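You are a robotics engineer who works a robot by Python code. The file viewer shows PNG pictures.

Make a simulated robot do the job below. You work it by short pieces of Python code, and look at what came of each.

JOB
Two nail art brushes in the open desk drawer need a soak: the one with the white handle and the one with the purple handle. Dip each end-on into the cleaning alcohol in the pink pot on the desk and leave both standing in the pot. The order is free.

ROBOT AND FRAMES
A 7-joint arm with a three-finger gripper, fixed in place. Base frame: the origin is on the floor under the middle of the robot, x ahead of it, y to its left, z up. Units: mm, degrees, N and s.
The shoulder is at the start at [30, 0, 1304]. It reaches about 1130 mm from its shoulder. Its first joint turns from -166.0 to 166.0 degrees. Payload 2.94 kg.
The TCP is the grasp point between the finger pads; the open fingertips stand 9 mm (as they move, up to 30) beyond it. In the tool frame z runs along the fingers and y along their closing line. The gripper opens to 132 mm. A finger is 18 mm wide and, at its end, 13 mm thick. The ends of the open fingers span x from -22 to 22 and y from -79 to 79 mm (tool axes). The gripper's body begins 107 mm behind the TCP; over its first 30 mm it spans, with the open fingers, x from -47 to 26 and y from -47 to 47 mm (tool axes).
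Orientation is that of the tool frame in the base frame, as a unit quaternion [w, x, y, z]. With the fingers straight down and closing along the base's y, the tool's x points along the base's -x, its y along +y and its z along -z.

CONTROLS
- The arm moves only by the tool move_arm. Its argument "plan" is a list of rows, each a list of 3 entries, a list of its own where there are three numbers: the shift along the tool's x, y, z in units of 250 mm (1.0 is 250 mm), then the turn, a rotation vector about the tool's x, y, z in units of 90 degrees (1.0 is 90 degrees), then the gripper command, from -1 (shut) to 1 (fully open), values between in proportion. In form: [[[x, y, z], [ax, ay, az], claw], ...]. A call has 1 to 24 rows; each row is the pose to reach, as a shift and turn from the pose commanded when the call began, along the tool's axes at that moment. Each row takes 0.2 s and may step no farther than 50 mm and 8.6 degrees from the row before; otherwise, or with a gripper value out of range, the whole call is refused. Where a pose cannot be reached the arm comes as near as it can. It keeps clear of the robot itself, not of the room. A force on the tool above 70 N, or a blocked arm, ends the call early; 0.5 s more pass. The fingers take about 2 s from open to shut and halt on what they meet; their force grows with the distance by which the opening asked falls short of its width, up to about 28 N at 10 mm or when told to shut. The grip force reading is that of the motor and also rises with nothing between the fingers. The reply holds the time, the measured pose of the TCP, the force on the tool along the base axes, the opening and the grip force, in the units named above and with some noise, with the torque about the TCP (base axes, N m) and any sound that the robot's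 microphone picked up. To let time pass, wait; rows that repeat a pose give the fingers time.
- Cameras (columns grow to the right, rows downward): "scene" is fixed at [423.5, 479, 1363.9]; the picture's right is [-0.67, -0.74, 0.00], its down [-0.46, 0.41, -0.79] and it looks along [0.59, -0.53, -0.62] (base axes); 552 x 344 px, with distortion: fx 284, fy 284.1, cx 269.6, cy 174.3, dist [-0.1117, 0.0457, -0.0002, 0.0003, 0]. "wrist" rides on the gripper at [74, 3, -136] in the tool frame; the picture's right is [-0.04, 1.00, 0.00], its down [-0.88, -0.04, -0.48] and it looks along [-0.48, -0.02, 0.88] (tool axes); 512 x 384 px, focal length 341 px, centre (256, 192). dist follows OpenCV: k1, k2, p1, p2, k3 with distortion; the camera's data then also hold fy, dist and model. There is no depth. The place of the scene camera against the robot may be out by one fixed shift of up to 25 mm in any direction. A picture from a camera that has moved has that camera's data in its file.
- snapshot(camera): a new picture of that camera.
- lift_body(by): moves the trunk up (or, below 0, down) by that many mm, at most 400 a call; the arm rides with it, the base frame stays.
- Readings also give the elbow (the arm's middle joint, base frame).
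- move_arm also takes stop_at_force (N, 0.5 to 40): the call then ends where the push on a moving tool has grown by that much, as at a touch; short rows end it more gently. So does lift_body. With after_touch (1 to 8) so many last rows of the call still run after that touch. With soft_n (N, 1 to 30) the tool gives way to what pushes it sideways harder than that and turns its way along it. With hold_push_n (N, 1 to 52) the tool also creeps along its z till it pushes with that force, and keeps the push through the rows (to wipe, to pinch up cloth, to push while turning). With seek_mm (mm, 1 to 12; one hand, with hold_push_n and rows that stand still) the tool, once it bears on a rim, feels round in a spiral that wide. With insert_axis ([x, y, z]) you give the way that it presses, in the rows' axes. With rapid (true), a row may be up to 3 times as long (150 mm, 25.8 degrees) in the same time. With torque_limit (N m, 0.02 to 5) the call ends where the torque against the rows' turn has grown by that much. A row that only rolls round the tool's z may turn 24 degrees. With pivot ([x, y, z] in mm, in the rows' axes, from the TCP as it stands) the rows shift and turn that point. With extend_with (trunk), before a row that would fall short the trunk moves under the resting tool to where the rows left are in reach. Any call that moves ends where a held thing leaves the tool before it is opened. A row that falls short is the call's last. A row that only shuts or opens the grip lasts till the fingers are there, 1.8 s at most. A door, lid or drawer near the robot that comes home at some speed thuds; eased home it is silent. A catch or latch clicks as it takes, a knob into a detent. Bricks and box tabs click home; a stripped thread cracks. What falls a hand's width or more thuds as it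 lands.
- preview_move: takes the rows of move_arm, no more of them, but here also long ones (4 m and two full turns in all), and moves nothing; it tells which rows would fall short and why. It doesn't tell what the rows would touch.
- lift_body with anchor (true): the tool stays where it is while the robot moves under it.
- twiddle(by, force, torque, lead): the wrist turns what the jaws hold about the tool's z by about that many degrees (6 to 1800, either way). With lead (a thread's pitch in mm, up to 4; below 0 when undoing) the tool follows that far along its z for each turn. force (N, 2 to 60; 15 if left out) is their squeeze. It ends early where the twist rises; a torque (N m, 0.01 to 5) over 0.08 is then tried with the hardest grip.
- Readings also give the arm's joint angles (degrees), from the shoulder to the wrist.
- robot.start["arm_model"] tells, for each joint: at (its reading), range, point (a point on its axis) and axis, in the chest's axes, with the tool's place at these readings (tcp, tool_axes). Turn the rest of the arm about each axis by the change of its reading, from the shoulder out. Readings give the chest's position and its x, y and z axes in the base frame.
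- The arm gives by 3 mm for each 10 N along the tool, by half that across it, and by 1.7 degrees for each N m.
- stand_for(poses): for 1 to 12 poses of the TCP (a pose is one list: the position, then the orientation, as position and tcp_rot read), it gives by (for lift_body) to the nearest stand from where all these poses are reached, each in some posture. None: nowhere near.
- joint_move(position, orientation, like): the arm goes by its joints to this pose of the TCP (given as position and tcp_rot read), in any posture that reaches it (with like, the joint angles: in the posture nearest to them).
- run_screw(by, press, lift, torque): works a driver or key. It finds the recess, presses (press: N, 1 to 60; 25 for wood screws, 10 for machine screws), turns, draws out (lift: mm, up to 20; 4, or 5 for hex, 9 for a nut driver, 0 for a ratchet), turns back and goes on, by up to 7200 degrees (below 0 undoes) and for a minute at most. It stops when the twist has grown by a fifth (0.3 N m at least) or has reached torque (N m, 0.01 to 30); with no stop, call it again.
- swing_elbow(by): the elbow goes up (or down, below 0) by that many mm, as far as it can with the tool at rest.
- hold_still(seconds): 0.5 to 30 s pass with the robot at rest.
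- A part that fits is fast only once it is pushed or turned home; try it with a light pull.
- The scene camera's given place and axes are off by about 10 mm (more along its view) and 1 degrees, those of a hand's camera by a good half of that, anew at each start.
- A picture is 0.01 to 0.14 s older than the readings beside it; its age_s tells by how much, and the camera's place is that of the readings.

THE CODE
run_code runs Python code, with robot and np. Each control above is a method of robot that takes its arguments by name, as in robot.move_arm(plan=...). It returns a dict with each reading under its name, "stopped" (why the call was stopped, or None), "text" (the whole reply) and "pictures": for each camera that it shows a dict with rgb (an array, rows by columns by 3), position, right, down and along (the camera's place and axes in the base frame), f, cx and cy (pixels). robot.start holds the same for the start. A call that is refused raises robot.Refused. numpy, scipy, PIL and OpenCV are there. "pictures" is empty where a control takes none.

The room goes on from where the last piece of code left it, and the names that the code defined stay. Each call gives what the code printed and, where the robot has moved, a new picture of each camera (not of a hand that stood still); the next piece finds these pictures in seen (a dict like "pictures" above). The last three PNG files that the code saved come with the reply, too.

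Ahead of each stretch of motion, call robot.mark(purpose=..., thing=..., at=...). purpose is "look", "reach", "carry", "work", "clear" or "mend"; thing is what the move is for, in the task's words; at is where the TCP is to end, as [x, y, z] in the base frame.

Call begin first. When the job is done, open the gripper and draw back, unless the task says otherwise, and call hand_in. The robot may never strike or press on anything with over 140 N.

Request:
begin()

```text
The code runs in /workdir/runs/start0.
t: 0.0
position: [520.4, -276.0, 1139.3]
tcp_rot: [-0.001, 0.0, 1.0, 0.0]
wrist_force: [0.1, 0.0, 0.1]
wrist_torque: [-0.04, 0.02, 0.01]
gripper_width: 132.2
grasp_force: 0.0
joint angles: [29.5, 17.5, 19.0, 98.1, 0.1, 45.2, -29.6]
elbow: [232.3, -117.3, 1671.3]
trunk travel left (down, up): [-368.0, 172.0]
chest position: [5.3, -1.8, 1303.4]
chest axes: [[1.0, 0.0, -0.0042], [0.0, 1.0, 0.0012], [0.0042, -0.0012, 1.0]]
at 0 s; pictures: scene, wrist
```

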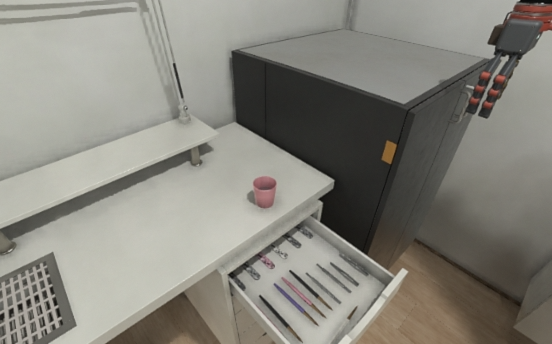

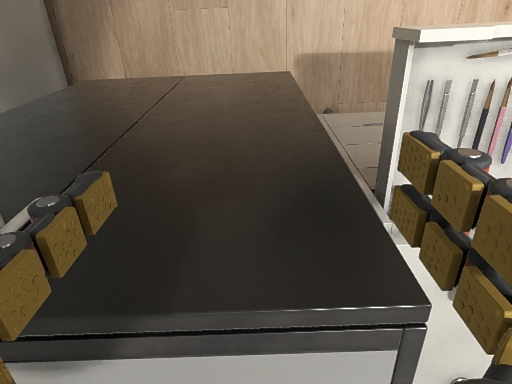

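```python
import cv2, json
from PIL import Image
s=robot.start
print({k:v for k,v in s.items() if k not in('pictures',)})
for n,p in s['pictures'].items():
    print(n,{k:v for k,v in p.items() if k!='rgb'})
sc=s['pictures']['scene']['rgb']
def crop(img,x0,y0,x1,y1,k,name):
    c=img[y0:y1,x0:x1]
    c=cv2.resize(c,None,fx=k,fy=k,interpolation=cv2.INTER_CUBIC)
    Image.fromarray(c).save(name)
crop(sc,210,160,430,344,5,'a.png')
crop(s['pictures']['wrist']['rgb'],372,0,512,200,5,'b.png')
```

```text
{'stopped': None, 'text': 't: 0.0\nposition: [520.4, -276.0, 1139.3]\ntcp_rot: [-0.001, 0.0, 1.0, 0.0]\nwrist_force: [0.1, 0.0, 0.1]\nwrist_torque: [-0.04, 0.02, 0.01]\ngripper_width: 132.2\ngrasp_force: 0.0\njoint angles: [29.5, 17.5, 19.0, 98.1, 0.1, 45.2, -29.6]\nelbow: [232.3, -117.3, 1671.3]\ntrunk travel left (down, up): [-368.0, 172.0]\nchest position: [5.3, -1.8, 1303.4]\nchest axes: [[1.0, 0.0, -0.0042], [0.0, 1.0, 0.0012], [0.0042, -0.0012, 1.0]]', 't': 0.0, 'position': [520.4, -276.0, 1139.3], 'tcp_rot': [-0.001, 0.0, 1.0, 0.0], 'wrist_force': [0.1, 0.0, 0.1], 'wrist_torque': [-0.04, 0.02, 0.01], 'gripper_width': 132.2, 'grasp_force': 0.0, 'joint angles': [29.5, 17.5, 19.0, 98.1, 0.1, 45.2, -29.6], 'elbow': [232.3, -117.3, 1671.3], 'trunk travel left (down, up)': [-368.0, 172.0], 'chest position': [5.3, -1.8, 1303.4], 'chest axes': [[1.0, 0.0, -0.0042], [0.0, 1.0, 0.0012], [0.0042, -0.0012, 1.0]], 'arm_model': {'at': [29.51, 17.51, 19.02, 98.07, 0.11, 45.23, -29.59], 'range': [[-164.0, 164.0], [-84.0, 118.0], [-26.0, 95.0], [2.0, 147.0], [-164.0, 164.0], [-115.0, 115.0], [-172.0, 172.0]], 'point': [[25.3, 1.3, -176.8], [24.5, 1.5, 1.2], [82.2, -31.4, 214.7], [226.4, -113.2, 370.3], [333.9, -174.0, 307.7], [508.7, -272.7, 111.4], [509.2, -272.8, 41.4]], 'axis': [[0.0042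, -0.0012, -1.0], [0.4926, 0.8702, 0.0011], [0.4926, 0.8702, 0.0011], [0.4926, 0.8702, 0.0011], [0.6225, -0.3515, -0.6992], [0.4938, 0.8696, 0.0024], [0.0073, -0.0014, -1.0]], 'slides': [False, False, False, False, False, False, False], 'tcp': [510.6, -273.1, -156.6], 'tool_axes': [[-1.0, -0.0001, -0.0073], [-0.0001, 1.0, -0.0014], [0.0073, -0.0014, -1.0]]}}
scene {'position': array([ 423.5,  479. , 1363.9]), 'right': array([-0.6671, -0.7449,  0.    ]), 'down': array([-0.459 ,  0.411 , -0.7877]), 'along': array([ 0.5868, -0.5255, -0.6161]), 'f': 284.0, 'cx': 269.6, 'cy': 174.3, 'fy': 284.1, 'dist': array([-0.1117,  0.0457, -0.0002,  0.0003,  0.    ]), 'model': 'radial', 'age_s': 0.121}
wrist {'position': array([ 447. , -272.8, 1275.8]), 'right': array([0.0437, 0.9991, 0.0012]), 'down': array([ 0.8795, -0.039 ,  0.4742]), 'along': array([ 0.4738, -0.0197, -0.8804]), 'f': 340.8, 'cx': 256.0, 'cy': 192.0, 'age_s': 0.036}
at 0 s; pictures: a.png, b.png
```

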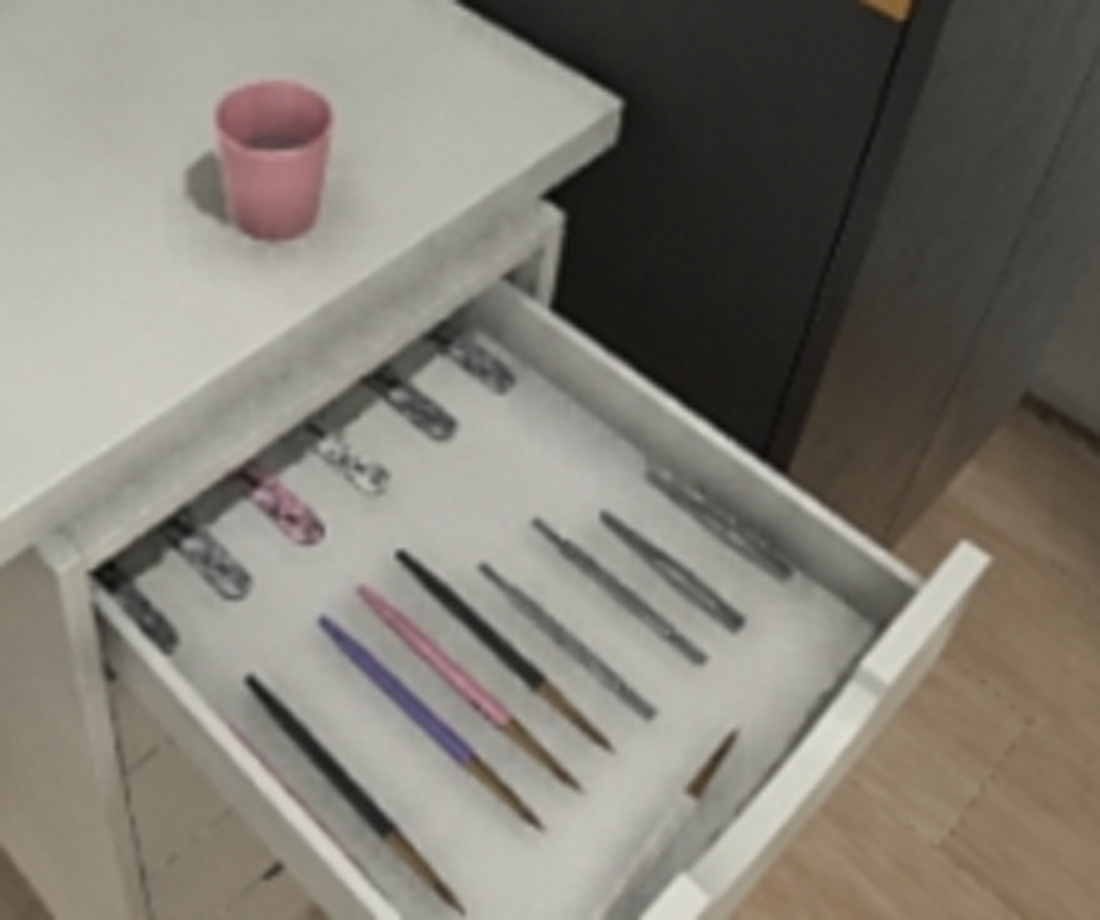

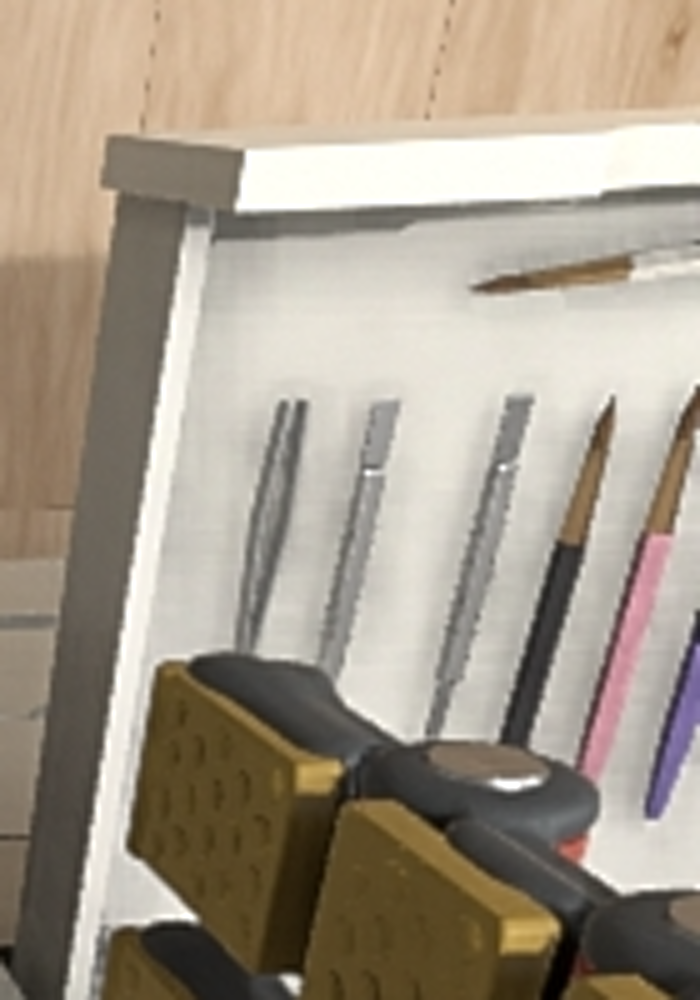

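```python
from scipy.spatial.transform import Rotation as Rot, Slerp
np.set_printoptions(precision=1,suppress=True)
def ray(p,u,v):
    fy=p.get('fy',p['f'])
    if 'dist' in p:
        K=np.array([[p['f'],0,p['cx']],[0,fy,p['cy']],[0,0,1.]])
        x,y=cv2.undistortPoints(np.array([[[u,v]]],float),K,np.array(p['dist'],float))[0,0]
    else: x,y=(u-p['cx'])/p['f'],(v-p['cy'])/fy
    d=np.array(p['along'])+x*np.array(p['right'])+y*np.array(p['down'])
    return np.array(p['position'],float),d/np.linalg.norm(d)
def proj(p,P):
    d=np.array(P,float)-p['position']
    x,y,z=d@p['right'],d@p['down'],d@p['along']
    x/=z;y/=z
    if 'dist' in p:
        k1,k2,p1,p2,k3=p['dist'];r2=x*x+y*y;f=1+k1*r2+k2*r2*r2+k3*r2**3
        x,y=x*f+2*p1*x*y+p2*(r2+2*x*x),y*f+p1*(r2+2*y*y)+2*p2*x*y
    return np.array([p['cx']+p['f']*x,p['cy']+p.get('fy',p['f'])*y])
def tri(*obs):
    A=np.zeros((3,3));b=np.zeros(3);rs=[]
    for p,u,v in obs:
        o,d=ray(p,u,v);M=np.eye(3)-np.outer(d,d);A+=M;b+=M@o;rs.append((o,M))
    X=np.linalg.solve(A,b)
    return X,[round(float(np.linalg.norm(M@(X-o))),1) for o,M in rs]
def onz(p,u,v,z):
    o,d=ray(p,u,v);return o+d*(z-o[2])/d[2]
S0=s['pictures']['scene'];W0=s['pictures']['wrist']
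a=lambda x,y:(S0,210+(x+.5)/5-.5,160+(y+.5)/5-.5)
b=lambda x,y:(W0,372+(x+.5)/5-.5,(y+.5)/5-.5)
for n,p,q in [('white tip',(737,730),(472,290)),('white ferrule end',(692,795),(633,268)),('black tip',(614,752),(613,397)),('black ferr',(538,685),(571,543)),('pink ferr',(507,722),(659,534)),('purple end',(322,620),(652,818)),('pusher',(652,716),(520,397)),('pusher2',(703,660),(386,402)),('front corner',(968,542),(240,210)),('front corner2',(990,560),(243,150))]:
    print(n,*tri(a(*p),b(*q)))
```

```text
white tip [534.6  78.7 662.3] [0.9, 0.9]
white ferrule end [528.9 126.7 668.8] [1.0, 1.0]
black tip [571.  135.1 663.9] [1.6, 1.6]
black ferr [621.9 135.1 662.9] [1.6, 1.6]
pink ferr [618.7 163.7 665.9] [2.1, 2.1]
purple end [728.2 193.7 665.5] [4.4, 4.4]
pusher [570.1 104.3 661.7] [1.4, 1.4]
pusher2 [570.6  58.6 661. ] [0.8, 0.8]
front corner [497.8 -41.6 747.9] [0.9, 0.9]
front corner2 [483.7 -42.3 745.1] [0.3, 0.3]
at 0 s; pictures: none, as the robot has not moved
```

```python
for n,p,z in [('purple end',(322,620),664),('purple ferr',(470,760),664),('purple tip',(545,830),664),('pink end',(361,588),664),('pink tip',(583,793),664),('black2 end',(250,678),664),('black2 tip',(465,914),664),('white tip',(737,730),664),('white ferr',(692,795),664),('white vis',(612,915),664),
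  ('front inner top',(968,542),747),('front in top2',(862,660),747),('front in top 3',(680,875),747),('side top r',(505,280),725),('side top r2',(920,585),725),('side l',(95,580),725),('side l2',(380,919),725)]:
    print(n,onz(*a(*p),z))
for z in (760,780,800,820,840):
    print(z,'desk corner',onz(*a(622,102),z),'edge',onz(*a(0,525),z),'pot base',onz(*a(274,215),z))
imgs=[robot.snapshot(camera='scene')['pictures']['scene']['rgb'].astype(float) for i in range(8)]
SA=np.mean(imgs,0).astype(np.uint8)
crop(SA,240,165,290,220,16,'a.png')
crop(SA,290,260,420,344,8,'b.png')
crop(W0['rgb'],0,0,512,384,2,'c.png')
```

```text
purple end [724.  193.9 664. ]
purple ferr [616. 192. 664.]
purple tip [567.  190.9 664. ]
pink end [724.2 164.6 664. ]
pink tip [566.4 163.2 664. ]
black2 end [724.1 245.  664. ]
black2 tip [566.2 248.2 664. ]
white tip [533.3  79.7 664. ]
white ferr [528.6 124.3 664. ]
white vis [519.4 198.2 664. ]
front inner top [497.  -42.2 747. ]
front in top2 [499.7  54.9 747. ]
front in top 3 [498.7 197.9 747. ]
side top r [793.1 -22.1 725. ]
side top r2 [504.2 -18.9 725. ]
side l [790.8 289.7 725. ]
side l2 [576.6 296.5 725. ]
760 desk corner [ 830.  -177.5  760. ] edge [827.1 317.5 760. ] pot base [904.5  69.7 760. ]
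780 desk corner [ 816.5 -155.8  780. ] edge [813.7 322.9 780. ] pot base [888.5  83.2 780. ]
800 desk corner [ 803.1 -134.   800. ] edge [800.3 328.2 800. ] pot base [872.6  96.8 800. ]
820 desk corner [ 789.6 -112.3  820. ] edge [787.  333.6 820. ] pot base [856.7 110.3 820. ]
840 desk corner [776.2 -90.5 840. ] edge [773.6 338.9 840. ] pot base [840.8 123.9 840. ]
at 0 s; pictures: a.png, b.png, c.png
```

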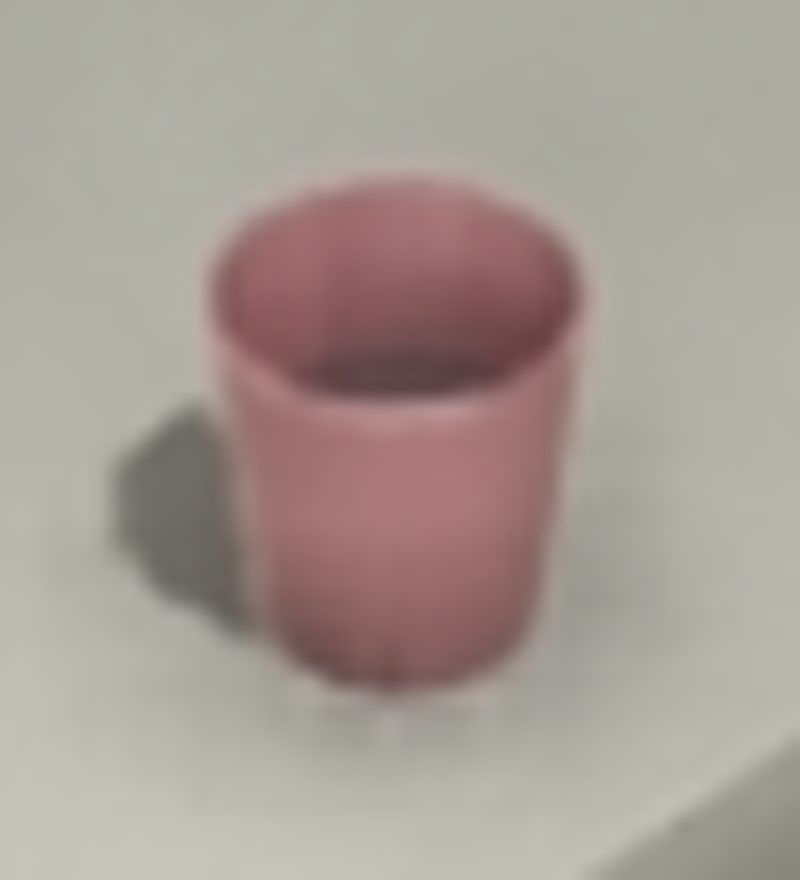

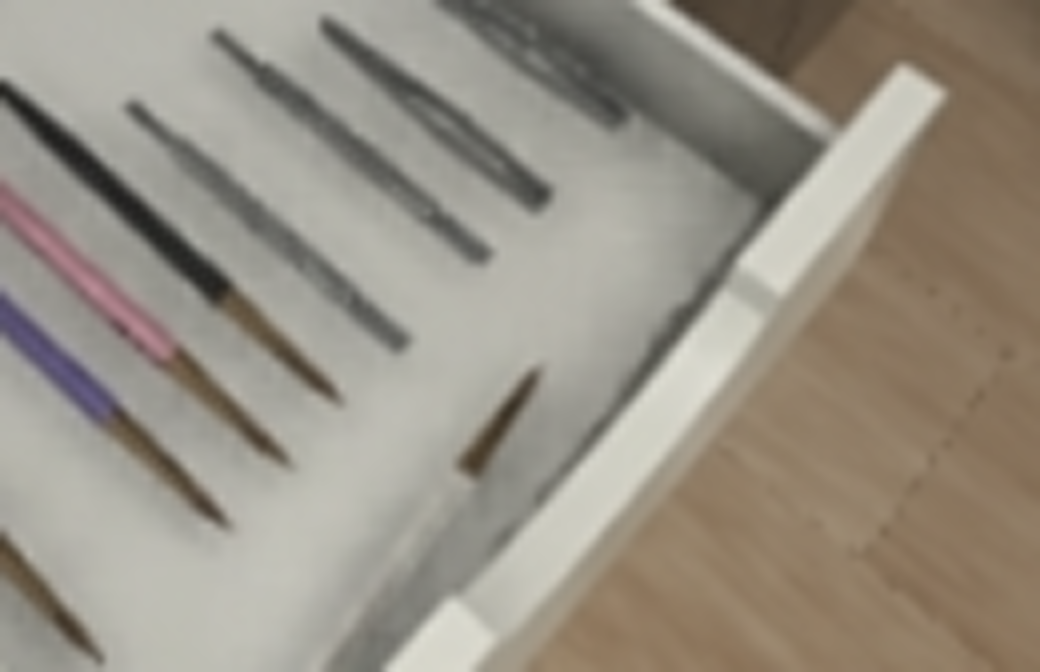

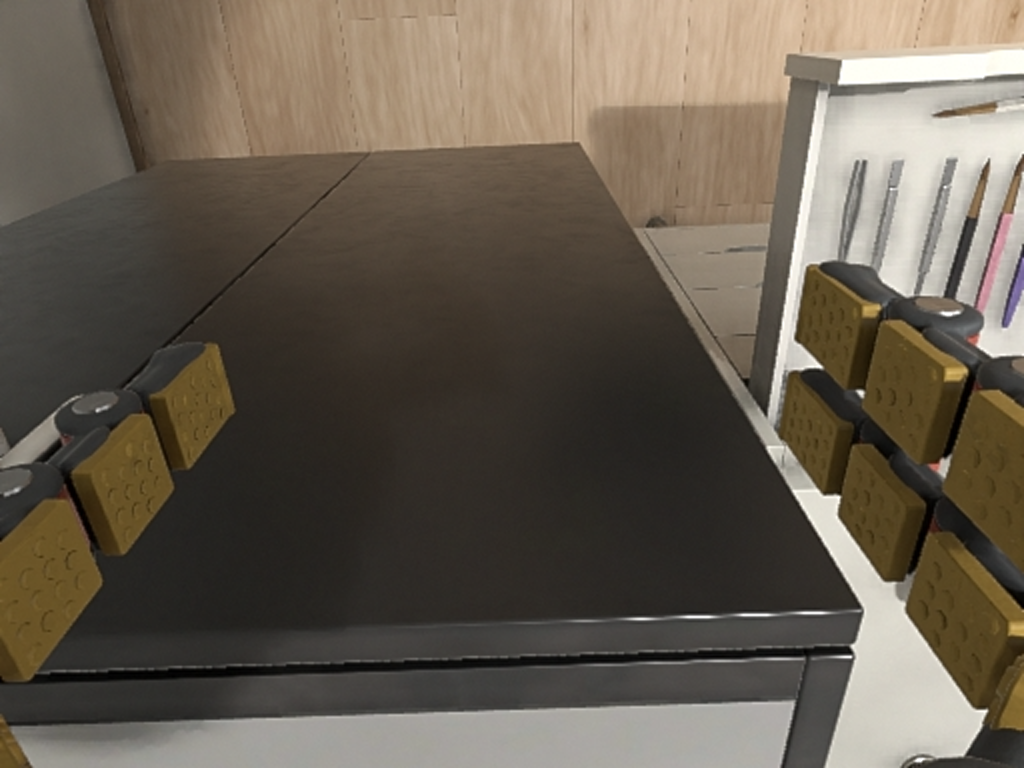

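```python
crop(SA,440,0,552,130,7,'a.png')
c=lambda x,y:(W0,(x+.5)/2-.5,(y+.5)/2-.5)
print('cab top corner',tri((S0,409,109),c(862,610)))
print('desk corner',tri((S0,334.4,180.2),c(797,491)))
for z in (1100,1130,1160): print([onz(S0,u,v,z) for u,v in [(409,109),(232,51),(491,59)]])
def Rq(q): return Rot.from_quat([q[1],q[2],q[3],q[0]])
def qR(R): x,y,z,w=R.as_quat(); return [float(w),float(x),float(y),float(z)]
def Rxz(x,z):
    z=np.array(z,float);z/=np.linalg.norm(z);x=np.array(x,float);x-=z*(x@z);x/=np.linalg.norm(x)
    return Rot.from_matrix(np.c_[x,np.cross(z,x),z])
Rd=Rxz([-1,0,0],[0,0,-1])
Rh=Rxz([0,0,-1],[1,0,0]);Rh2=Rxz([0,0,1],[1,0,0])
t=np.radians(20)
Rw=Rxz([-0.12,1,0],[-np.sin(t),-0.04,-np.cos(t)]);Rw2=Rxz([0.12,-1,0],[-np.sin(t),-0.04,-np.cos(t)])
for n,p,R in [('purple',[660,193,690],Rd),('pot',[840,110,920],Rh),('pot up',[840,110,1010],Rh),('pot2',[840,110,920],Rh2),('w',[530,175,690],Rw),('w2',[530,175,690],Rw2)]:
    print(n,robot.stand_for(poses=[p+qR(R)])['text'])
```

```text
cab top corner (array([ 648.2, -150.7, 1092.5]), [1.1, 1.1])
desk corner (array([766.4, -71.9, 860. ]), [4.2, 4.2])
[array([ 643.5, -135.3, 1100. ]), array([1295.2, -121.7, 1100. ]), array([ 644.9, -788.2, 1100. ])]
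[array([ 618.5,  -65.4, 1130. ]), array([1196.1,  -53.4, 1130. ]), array([ 619.7, -644.1, 1130. ])]
[array([ 593.5,    4.4, 1160. ]), array([1097. ,   14.9, 1160. ]), array([ 594.5, -500.1, 1160. ])]
purple by: -200.0
pot by: 0.0
pot up by: 0.0
pot2 by: 0.0
w by: -100.0
w2 by: -100.0
at 0 s; pictures: scene, wrist, a.png
```

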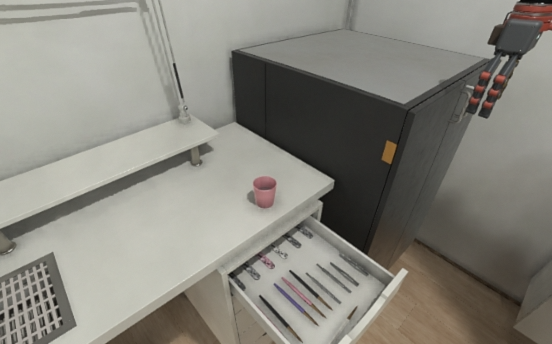

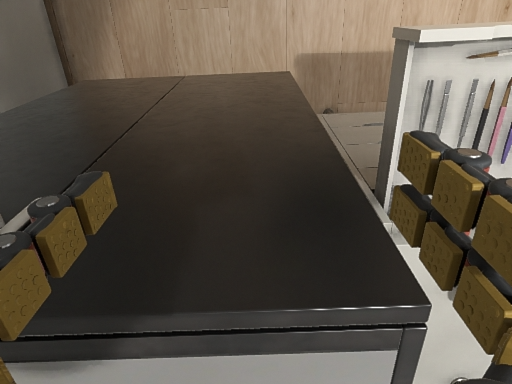

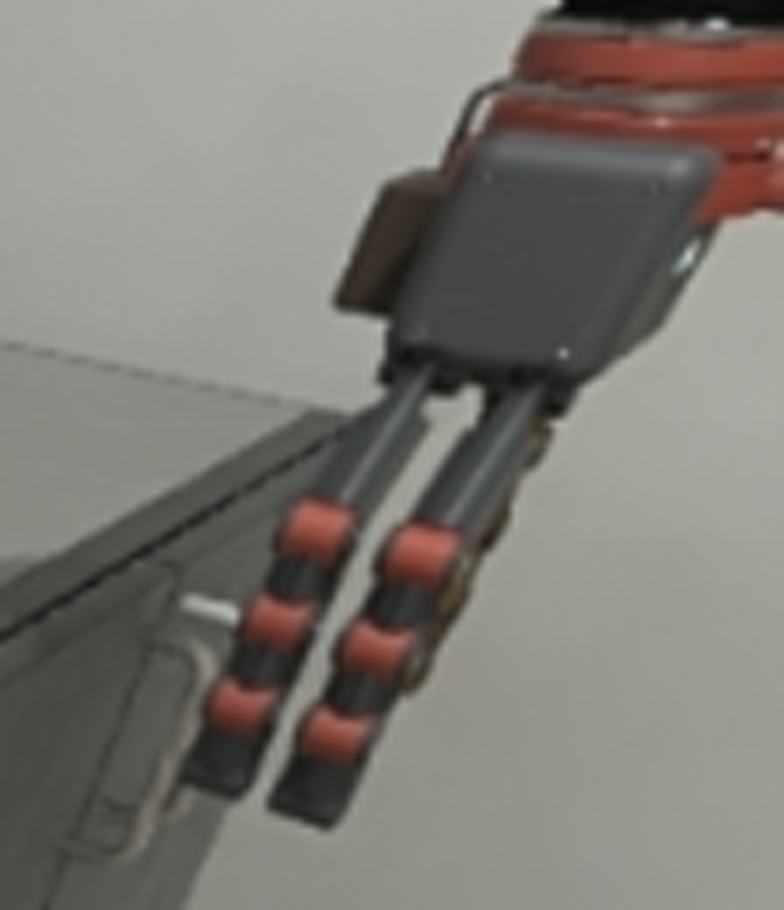

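```python
poses=[([660,193,686],Rd),([840,110,920],Rh),([840,110,1030],Rh),([840,110,920],Rh2),([840,110,1030],Rh2),([530,175,686],Rw),([530,175,686],Rw2)]
print(robot.stand_for(poses=[p+qR(R) for p,R in poses])['text'])
AM=s['arm_model'];q0=np.array(AM['at']);rng=np.array(AM['range'])
def fk(q,chest=np.array([5.3,-1.8,1303.4])):
    R=np.eye(3);t=np.zeros(3);pts=[]
    for i in range(7):
        ax=np.array(AM['axis'][i]);ax/=np.linalg.norm(ax);pt=np.array(AM['point'][i])
        pts.append(R@pt+t+chest)
        Ri=Rot.from_rotvec(ax*np.radians(q[i]-q0[i])).as_matrix()
        t=R@(pt-Ri@pt)+t;R=R@Ri
    return R@np.array(AM['tcp'])+t+chest,R@np.array(AM['tool_axes']).T,pts
from scipy.optimize import least_squares
def ik(p,R,qi,dz=0):
    ch=np.array([5.3,-1.8,1303.4+dz])
    def f(q):
        P,M,_=fk(q,ch)
        return np.r_[P-p,300*Rot.from_matrix(M@R.as_matrix().T).as_rotvec(),0.02*(q-qi)]
    r=least_squares(f,np.clip(qi,rng[:,0]+.01,rng[:,1]-.01),bounds=(rng[:,0],rng[:,1]))
    return r.x,np.linalg.norm(r.fun[:6])
def sim(wps,q,dz,n=10,show=2):
    for (p0,R0),(p1,R1) in zip(wps[:-1],wps[1:]):
        sl=Slerp([0,1],Rot.concatenate([R0,R1]))
        for k in range(1,n+1):
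            p=np.array(p0)+(np.array(p1)-np.array(p0))*k/n
            q,e=ik(p,sl(k/n),q,dz)
            if k%show==0: print(p,q,round(e,1),'elbow',fk(q,np.array([5.3,-1.8,1303.4+dz]))[2][3])
    return q
q=sim([([520,-276,1139],Rd),([560,110,1040],Rd),([660,193,686],Rd),([660,193,830],Rd),([840,110,1030],Rh),([840,110,930],Rh)],q0,-200)
```

```text
by: -100.0
[ 528.  -198.8 1119.2] [ 21.7   8.4  11.1  95.7  -0.   65.1 -21.7] 0.0 elbow [ 163.9  -53.9 1523.4]
[ 536.  -121.6 1099.4] [ 13.5   6.6  12.6  99.1   0.   62.  -13.5] 0.0 elbow [ 162.7  -32.1 1524.8]
[ 544.   -44.4 1079.6] [  4.9   6.5  13.8 100.7   0.1  59.3  -4.9] 0.0 elbow [ 169.3  -12.  1522.7]
[ 552.    32.8 1059.8] [ -3.6   8.   14.6 100.4   0.1  57.1   3.5] 0.0 elbow [ 183.4   10.  1516.9]
[ 560.  110. 1040.] [-11.7  11.1  15.2  98.4   0.1  55.6  11.6] 0.0 elbow [ 203.4   36.5 1506.9]
[580.  126.6 969.2] [-13.   17.1  17.9  96.4   0.2  48.7  12.9] 0.0 elbow [ 250.8   51.4 1478.2]
[600.  143.2 898.4] [-14.1  24.2  20.2  92.9   0.2  42.9  14. ] 0.0 elbow [ 297.7   67.8 1440.4]
[620.  159.8 827.6] [-15.2  32.1  21.7  88.1   0.2  38.3  15. ] 0.0 elbow [ 341.2   84.9 1393.6]
[640.  176.4 756.8] [-16.2  40.9  22.3  81.9   0.2  35.1  16. ] 0.0 elbow [ 379.1  101.5 1338.6]
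[660. 193. 686.] [-17.1  50.5  22.   74.4   0.2  33.3  16.9] 0.0 elbow [ 409.7  116.9 1276. ]
[660.  193.  714.8] [-17.1  47.7  21.5  76.    0.2  35.   16.9] 0.0 elbow [ 400.9  114.2 1297.1]
[660.  193.  743.6] [-17.1  45.   20.9  77.4   0.2  36.8  16.9] 0.0 elbow [ 391.5  111.3 1317.1]
[660.  193.  772.4] [-17.1  42.5  20.3  78.6   0.2  38.8  16.9] 0.0 elbow [ 381.5  108.3 1336. ]
[660.  193.  801.2] [-17.1  40.2  19.5  79.6   0.2  40.9  16.9] 0.0 elbow [ 371.2  105.1 1353.8]
[660. 193. 830.] [-17.1  38.   18.6  80.4   0.2  43.2  16.9] 0.0 elbow [ 360.6  101.8 1370.4]
[696.  176.4 870. ] [-16.9  28.6  22.9  87.6 -12.2  24.3  27.3] 0.0 elbow [ 323.3   89.3 1408.6]
[732.  159.8 910. ] [-16.4   9.9  51.2  75.6 -47.7  12.8  60.5] 0.0 elbow [ 272.5   71.7 1397.4]
[768.  143.2 950. ] [-15.4 -12.2  95.   42.5 -81.1  12.5  90.1] 0.0 elbow [ 202.2   47.6 1310.7]
[804.  126.6 990. ] [ -13.7   -9.5   95.    43.9 -146.8   24.3  153.7] 0.0 elbow [ 212.9   44.9 1301.9]
[ 840.  110. 1030.] [ -11.5   -0.9   95.    37.5 -162.8   42.6  167.3] 0.0 elbow [ 241.3   43.1 1271.6]
[ 840.  110. 1010.] [ -11.5    1.7   95.    36.6 -163.4   44.3  168. ] 0.0 elbow [ 248.5   44.6 1261.6]
[840. 110. 990.] [ -11.5    4.4   95.    35.5 -163.8   45.8  168.7] 0.0 elbow [ 255.6   46.  1250.8]
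[840. 110. 970.] [ -11.6    7.3   95.    34.1 -164.    47.3  169.1] 0.5 elbow [ 262.4   47.7 1239.1]
[840. 110. 950.] [ -11.7   10.3   95.    32.5 -164.    48.6  169.4] 1.3 elbow [ 268.8   49.4 1226.6]
[840. 110. 930.] [ -11.8   13.3   95.    30.6 -164.    49.8  169.6] 2.1 elbow [ 274.8   51.  1213.3]
at 0 s; pictures: scene, wrist
```

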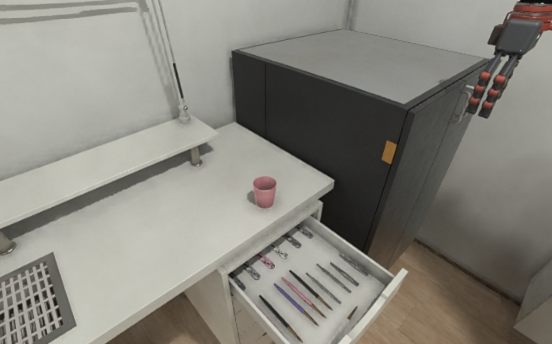

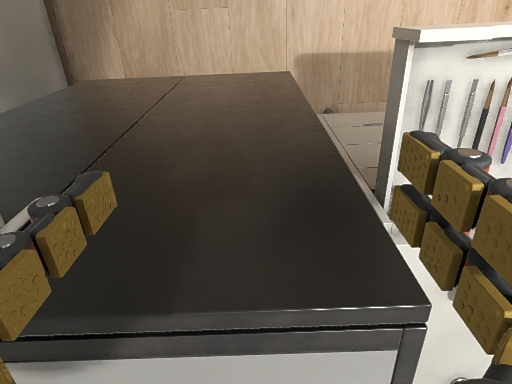

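```python
from scipy.interpolate import PchipInterpolator
ST={'p':np.array(s['position']),'R':Rq(s['tcp_rot']),'g':132.}
claw=lambda w: float(np.clip(w/66-1,-1,1))
def rows_from(poses):
    p0,R0=ST['p'],ST['R']
    return [[(R0.inv().apply(np.array(p)-p0)/250).tolist(),((R0.inv()*R).as_rotvec()/(np.pi/2)).tolist(),claw(g)] for p,R,g in poses]
def path(wps,step=40,ang=7,ease=True,nmin=1):
    wps=[(ST['p'],ST['R'],ST['g'])]+[(np.array(p,float),R,g) for p,R,g in wps]
    L=[max(np.linalg.norm(b[0]-a[0])/step,np.degrees((a[1].inv()*b[1]).magnitude())/ang,1e-3) for a,b in zip(wps[:-1],wps[1:])]
    T=np.r_[0,np.cumsum(L)]
    P=PchipInterpolator(T,np.array([w[0] for w in wps]));Sl=Slerp(T,Rot.concatenate([w[1] for w in wps]))
    n=max(int(np.ceil(T[-1]))+(1 if ease and T[-1]>2 else 0),nmin)
    w=np.ones(n)
    if ease and n>3: w[0]=w[-1]=.5
    tt=np.minimum(np.cumsum(w)/w.sum()*T[-1],T[-1])
    return [(P(t),Sl(t),float(np.interp(t,T,[w_[2] for w_ in wps]))) for t in tt]
def brief(r):
    print({k:r.get(k) for k in ('stopped','t','position','tcp_rot','wrist_force','wrist_torque','gripper_width','grasp_force','joint angles','trunk travel left (down, up)')})
    ex=[l for l in r['text'].split('\n') if l.split(':')[0] not in ('t','position','tcp_rot','wrist_force','wrist_torque','gripper_width','grasp_force','joint angles','elbow','trunk travel left (down, up)','chest position','chest axes')]
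    if ex: print(ex)
def run(poses,**kw):
    r=robot.move_arm(plan=rows_from(poses),**kw)
    ST['g']=poses[-1][2]
    if r['stopped'] is None and np.linalg.norm(np.array(r['position'])-poses[-1][0])<4:
        ST['p'],ST['R']=np.array(poses[-1][0],float),poses[-1][1]
    else:
        ST['p'],ST['R']=np.array(r['position']),Rq(r['tcp_rot'])
    brief(r);ST['r']=r;return r
def snap(cam,n=4):
    ps=[robot.snapshot(camera=cam)['pictures'][cam] for i in range(n)]
    p=dict(ps[-1]);p['rgb']=np.mean([x['rgb'].astype(float) for x in ps],0).round().astype(np.uint8)
    for k in('position','right','down','along'): p[k]=np.mean([x[k] for x in ps],0)
    return p
robot.mark(purpose='reach',thing='brush with the purple handle',at=[660,193,690])
r=run(path([([555,140,1100],Rd,132)],step=45))
W1=snap('wrist');crop(W1['rgb'],0,0,512,384,2,'a.png')
```

```text
{'stopped': None, 't': 3.5, 'position': [554.5, 140.4, 1103.3], 'tcp_rot': [-0.001, 0.0, 1.0, -0.001], 'wrist_force': [0.2, 0.7, 0.0], 'wrist_torque': [0.0, -0.01, -0.04], 'gripper_width': 132.2, 'grasp_force': 0.0, 'joint angles': [-14.8, 16.8, 23.0, 100.1, 0.1, 40.0, 14.8], 'trunk travel left (down, up)': [-368.0, 172.0]}
["joints allow a turn about the tool's z of: [150.0, -180.0]"]
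at 3 s; pictures: scene, wrist, a.png
```

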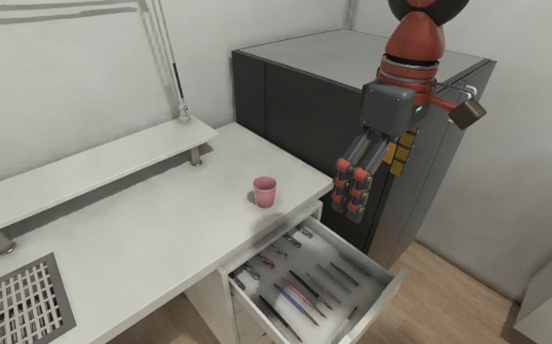

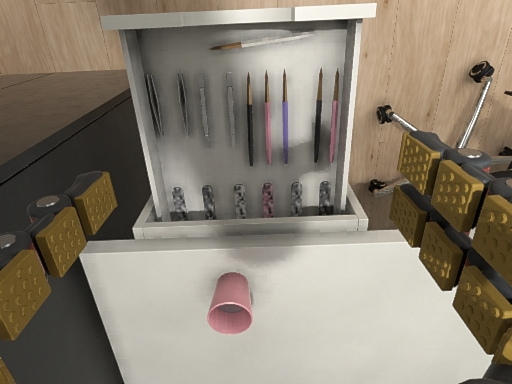

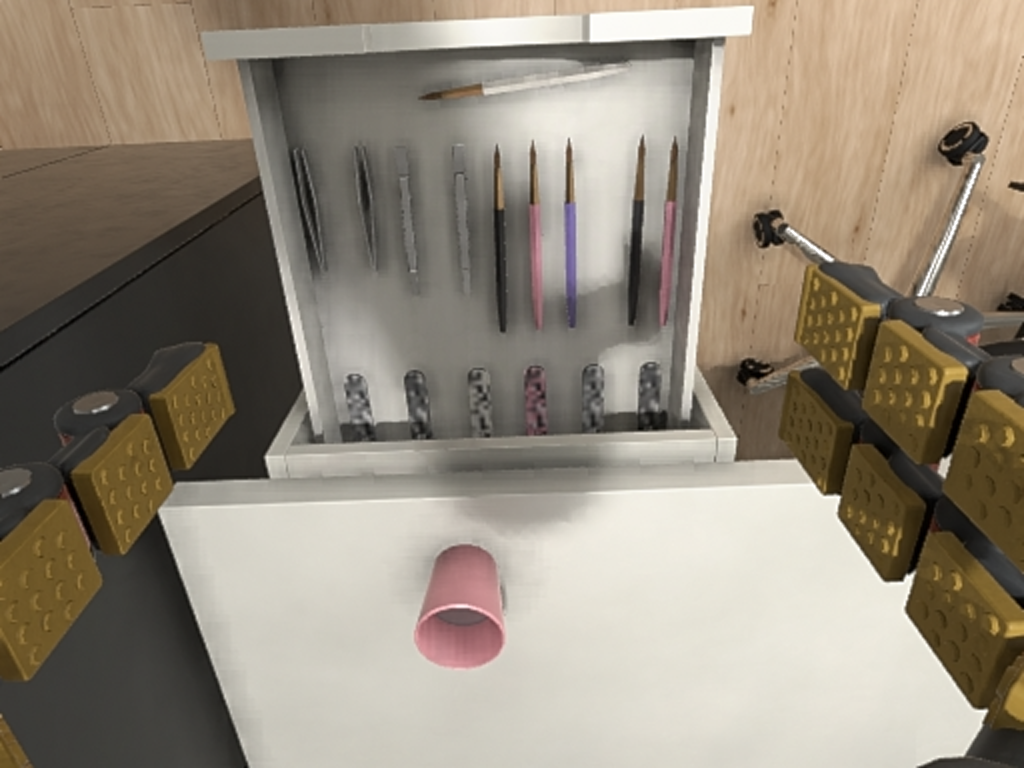

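```python
S1=snap('scene')
r=robot.lift_body(by=-150);brief(r)
ST['p']=ST['p']+[0,0,-150]
W2=snap('wrist');S2=snap('scene');crop(W2['rgb'],0,0,512,384,2,'a.png')
crop(S1['rgb'],310,0,500,230,4,'b.png')
print(W1['position'],W2['position'])
```

```text
{'stopped': None, 't': 6.2, 'position': [554.7, 140.6, 952.9], 'tcp_rot': [-0.001, 0.0, 1.0, -0.001], 'wrist_force': [0.6, 0.3, 0.1], 'wrist_torque': [0.02, 0.01, 0.01], 'gripper_width': 132.2, 'grasp_force': 0.1, 'joint angles': [-14.9, 16.7, 23.4, 99.7, 0.1, 39.9, 14.8], 'trunk travel left (down, up)': [-218.0, 322.0]}
[ 481.2  144.6 1238.4] [ 480.6  143.9 1089.6]
at 6 s; pictures: scene, wrist, a.png, b.png
```

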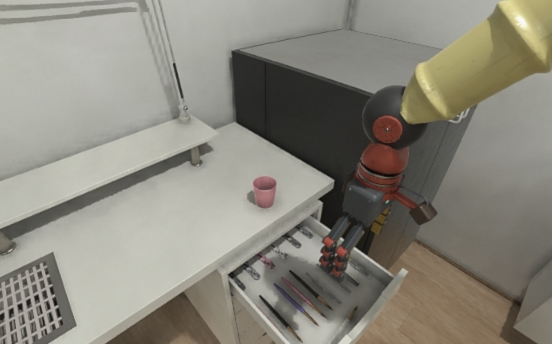

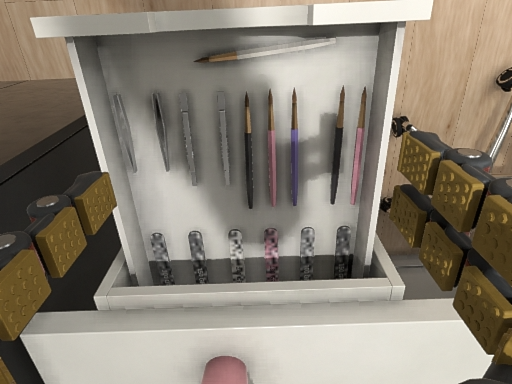

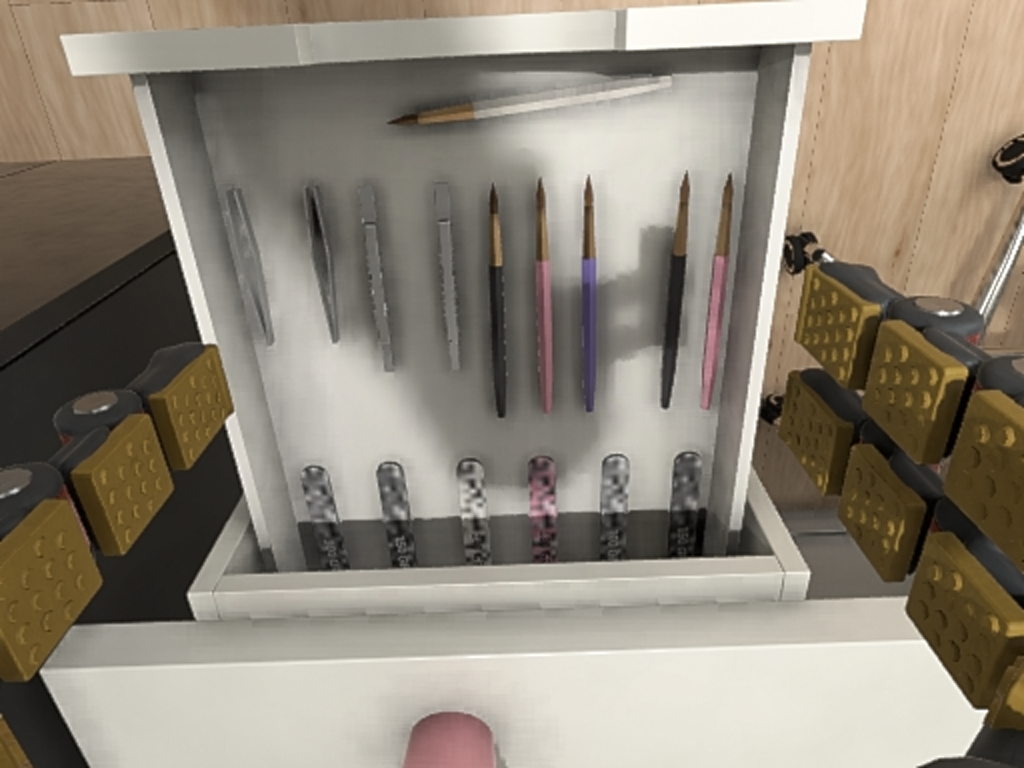

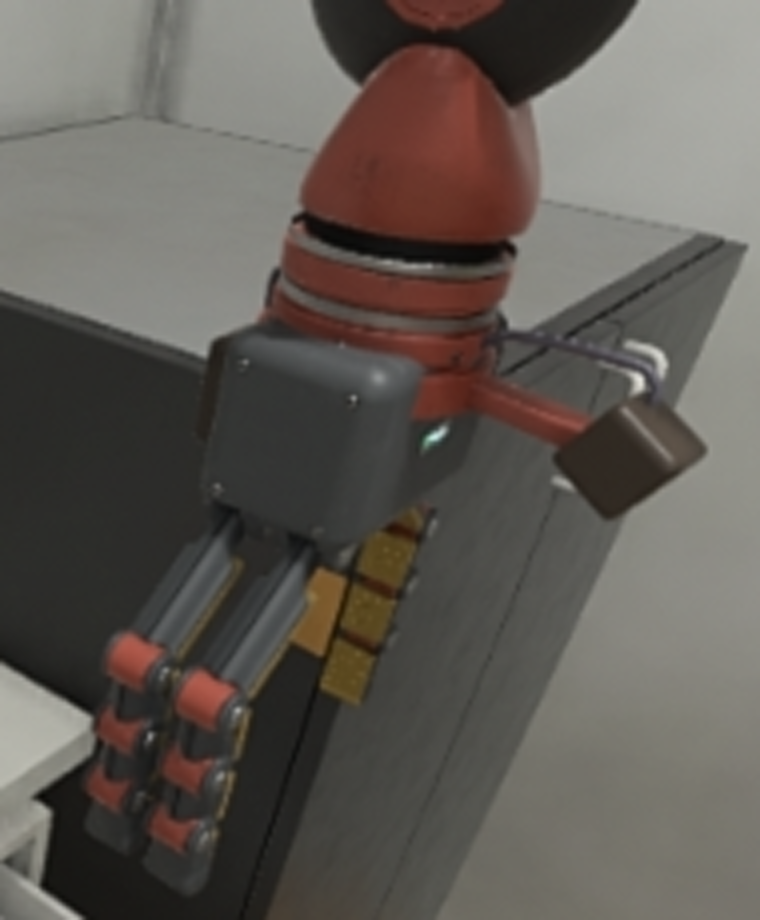

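```python
crop(W1['rgb'],190,0,390,175,5,'a.png')
crop(W2['rgb'],185,0,440,215,4,'b.png')
crop(W1['rgb'],195,262,265,342,10,'c.png')
```

```text
at 6 s; pictures: a.png, b.png, c.png
```

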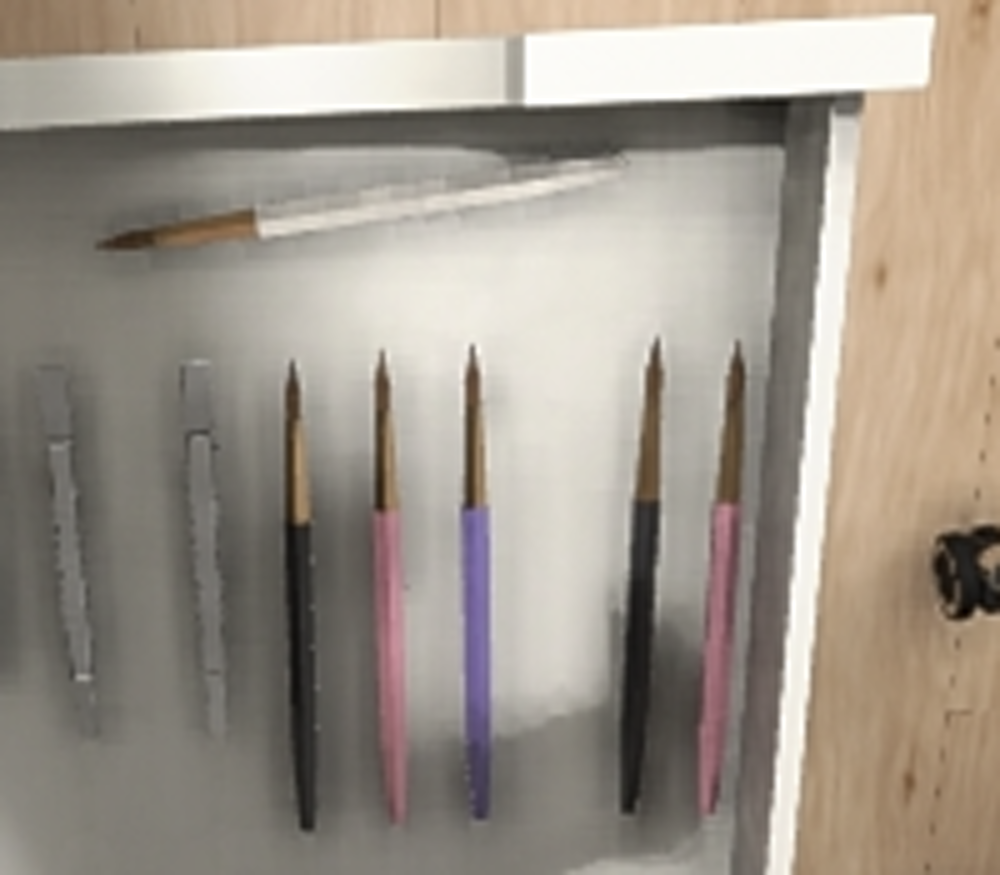

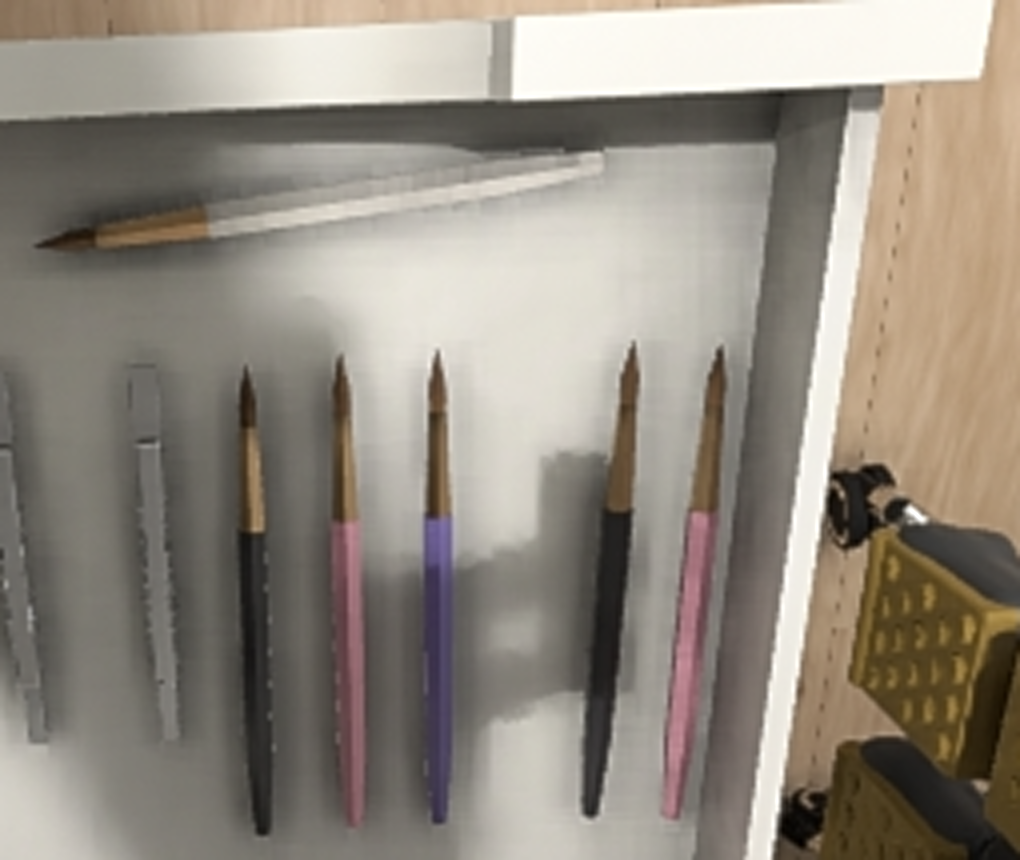

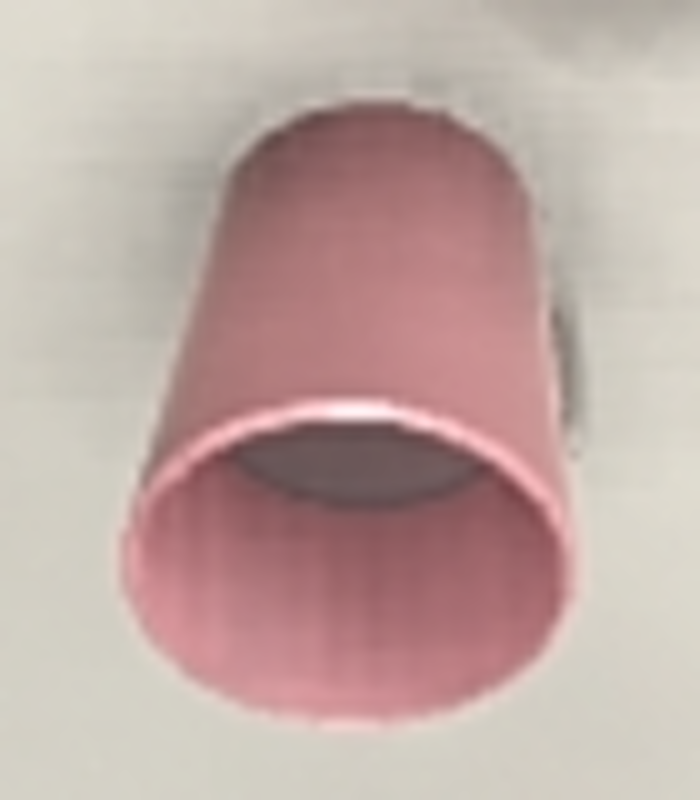

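```python
def mk(p,x0,y0,k): return lambda x,y:(p,x0+(x+.5)/k-.5,y0+(y+.5)/k-.5)
w1=mk(W1,190,0,5);w2=mk(W2,185,0,4);w1f=mk(W1,0,0,2);w2f=mk(W2,0,0,2);w1p=mk(W1,195,262,10);sp=mk(S0,240,165,16);sb=mk(S0,290,260,8)
OBS={
'white tip':[a(737,730),b(472,290),w1(95,246),w2(35,246)],
'white ferr':[a(692,795),b(633,268),w1(256,223),w2(206,222)],
'white end':[w1(625,168),w2(603,162)],
'black tip':[a(614,752),b(613,397),w1(292,359),w2(246,365)],
'black ferr':[a(538,685),b(571,543),w1(298,523),w2(253,532)],
'black end':[a(401,553),w1(307,829),w2(262,834)],
'pink ferr':[a(507,722),b(659,534),w1(387,511),w2(345,521)],
'pink end':[a(361,588),w1(396,823),w2(354,826)],
'purple tip':[a(545,830),w1(472,342),w2(437,348)],
'purple ferr':[a(470,760),w1(476,507),w2(438,517)],
'purple end':[a(322,620),b(652,818),w1(480,819),w2(439,823)],
'black2 tip':[a(465,914),w1(658,335),w2(633,340)],
'black2 end':[a(250,678),w1(627,813),w2(590,816)],
'front in R':[sb(905,63),b(240,210),w1f(207,59),w2f(73,76)],
'front out R':[sb(947,93),b(243,150),w1f(202,33),w2f(60,36)],
'notch L in':[sb(453,598),w1(524,104),w2(512,99)],
'front in L':[w1(928,88),w2(980,77)],
'desk corner':[a(622,102),w1f(158,507),w2f(41,669)],
'unit corner L':[a(63,572),w1f(736,438),w2f(809,571)],
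'unit corner R':[a(563,212),w1f(265,457),w2f(188,594)],
'floor corner L':[w1(783,146),w2(776,141)],
}
for n,o in OBS.items():
    ow=[x for x in o if 'dist' not in x[0]]
    print(n,*tri(*o),' wrist only',*tri(*ow))
```

```text
white tip [533.6  72.9 665.1] [6.5, 4.0, 4.5, 4.9]  wrist only [532.3  70.2 677.1] [1.1, 1.0, 2.1]
white ferr [528.5 122.4 669.9] [4.4, 3.3, 3.3, 3.7]  wrist only [527.6 119.7 679.5] [0.9, 1.1, 2.0]
white end [518.2 234.  658.8] [1.5, 1.5]  wrist only [518.2 234.  658.8] [1.5, 1.5]
black tip [570.2 131.1 664.7] [4.1, 3.6, 3.1, 3.4]  wrist only [568.7 128.4 673.9] [1.7, 0.4, 2.1]
black ferr [622.  130.7 664. ] [5.0, 3.4, 3.7, 3.3]  wrist only [619.8 127.7 674.2] [0.5, 1.0, 1.5]
black end [736.6 124.9 654.8] [7.0, 2.9, 4.1]  wrist only [735.3 124.5 664.6] [0.1, 0.1]
pink ferr [618.9 160.  666.3] [4.3, 3.3, 3.1, 2.8]  wrist only [617.2 157.  675.3] [0.9, 0.7, 1.5]
pink end [734.8 158.4 655.6] [6.6, 3.3, 3.4]  wrist only [736.9 157.8 658.9] [0.3, 0.3]
purple tip [568.9 187.  654.2] [0.2, 0.7, 0.9]  wrist only [571.1 188.1 640.7] [0.7, 0.7]
purple ferr [621.2 187.9 654.8] [2.5, 1.6, 1.0]  wrist only [623.7 188.3 650.7] [0.3, 0.3]
purple end [730.  190.5 667. ] [7.4, 3.0, 3.8, 2.9]  wrist only [728.7 187.6 674.7] [0.2, 0.9, 1.0]
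black2 tip [567.9 246.5 658.8] [0.6, 1.3, 0.7]  wrist only [569.1 247.6 654. ] [1.0, 1.0]
black2 end [731.1 243.  662.7] [6.0, 3.5, 2.6]  wrist only [734.9 243.  661.8] [0.7, 0.7]
front in R [497.1 -47.3 755. ] [8.7, 2.6, 4.3, 6.0]  wrist only [496.2 -48.5 763.9] [0.9, 0.7, 1.6]
front out R [482.  -48.2 753.1] [8.5, 2.3, 3.6, 6.6]  wrist only [481.2 -49.3 761.7] [1.0, 1.3, 2.2]
notch L in [497.4 194.6 743.2] [1.4, 0.9, 1.9]  wrist only [496.1 192.4 759.6] [1.2, 1.2]
front in L [496.4 292.7 761.2] [1.5, 1.5]  wrist only [496.4 292.7 761.2] [1.5, 1.5]
desk corner [ 813.5 -151.8  800.6] [13.2, 4.7, 8.6]  wrist only [ 805.2 -146.2  816.7] [0.9, 0.9]
unit corner L [781.9 311.5 777.2] [6.9, 4.2, 2.7]  wrist only [788.  312.6 775.1] [0.5, 0.5]
unit corner R [797.8 -77.1 758.8] [10.3, 3.2, 7.3]  wrist only [788.7 -71.4 777. ] [0.8, 0.8]
floor corner L [513.3 278.  676. ] [1.3, 1.3]  wrist only [513.3 278.  676. ] [1.3, 1.3]
at 6 s; pictures: none, as the robot has not moved
```

```python
R0=Rq(s['tcp_rot']);p0=np.array(s['position'])
WT={'position':R0.inv().apply(W0['position']-p0),**{k:R0.inv().apply(W0[k]) for k in('right','down','along')},'f':W0['f'],'cx':256.,'cy':192.}
np.set_printoptions(precision=3);print(WT);np.set_printoptions(precision=1)
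for P in [(9,-66,9),(-9,-66,9),(22,66,9),(4,66,9),(-4,66,9),(-22,66,9)]: print(P,proj(WT,P))
crop(W1['rgb'],60,160,130,245,10,'a.png');crop(W1['rgb'],380,120,460,255,7,'b.png')
crop(S2['rgb'],310,200,400,290,10,'c.png')
```

```text
{'position': array([  73.673,    3.2  , -136.353]), 'right': array([-0.044,  0.999, -0.001]), 'down': array([-0.879, -0.039, -0.476]), 'along': array([-0.476, -0.02 ,  0.879]), 'f': 340.8, 'cx': 256.0, 'cy': 192.0}
(9, -66, 9) [114.3 171.4]
(-9, -66, 9) [123.1 204.4]
(22, 66, 9) [402.1 132.9]
(4, 66, 9) [396.  169.8]
(-4, 66, 9) [393.4 184.9]
(-22, 66, 9) [388.2 216.6]
at 6 s; pictures: a.png, b.png, c.png
```

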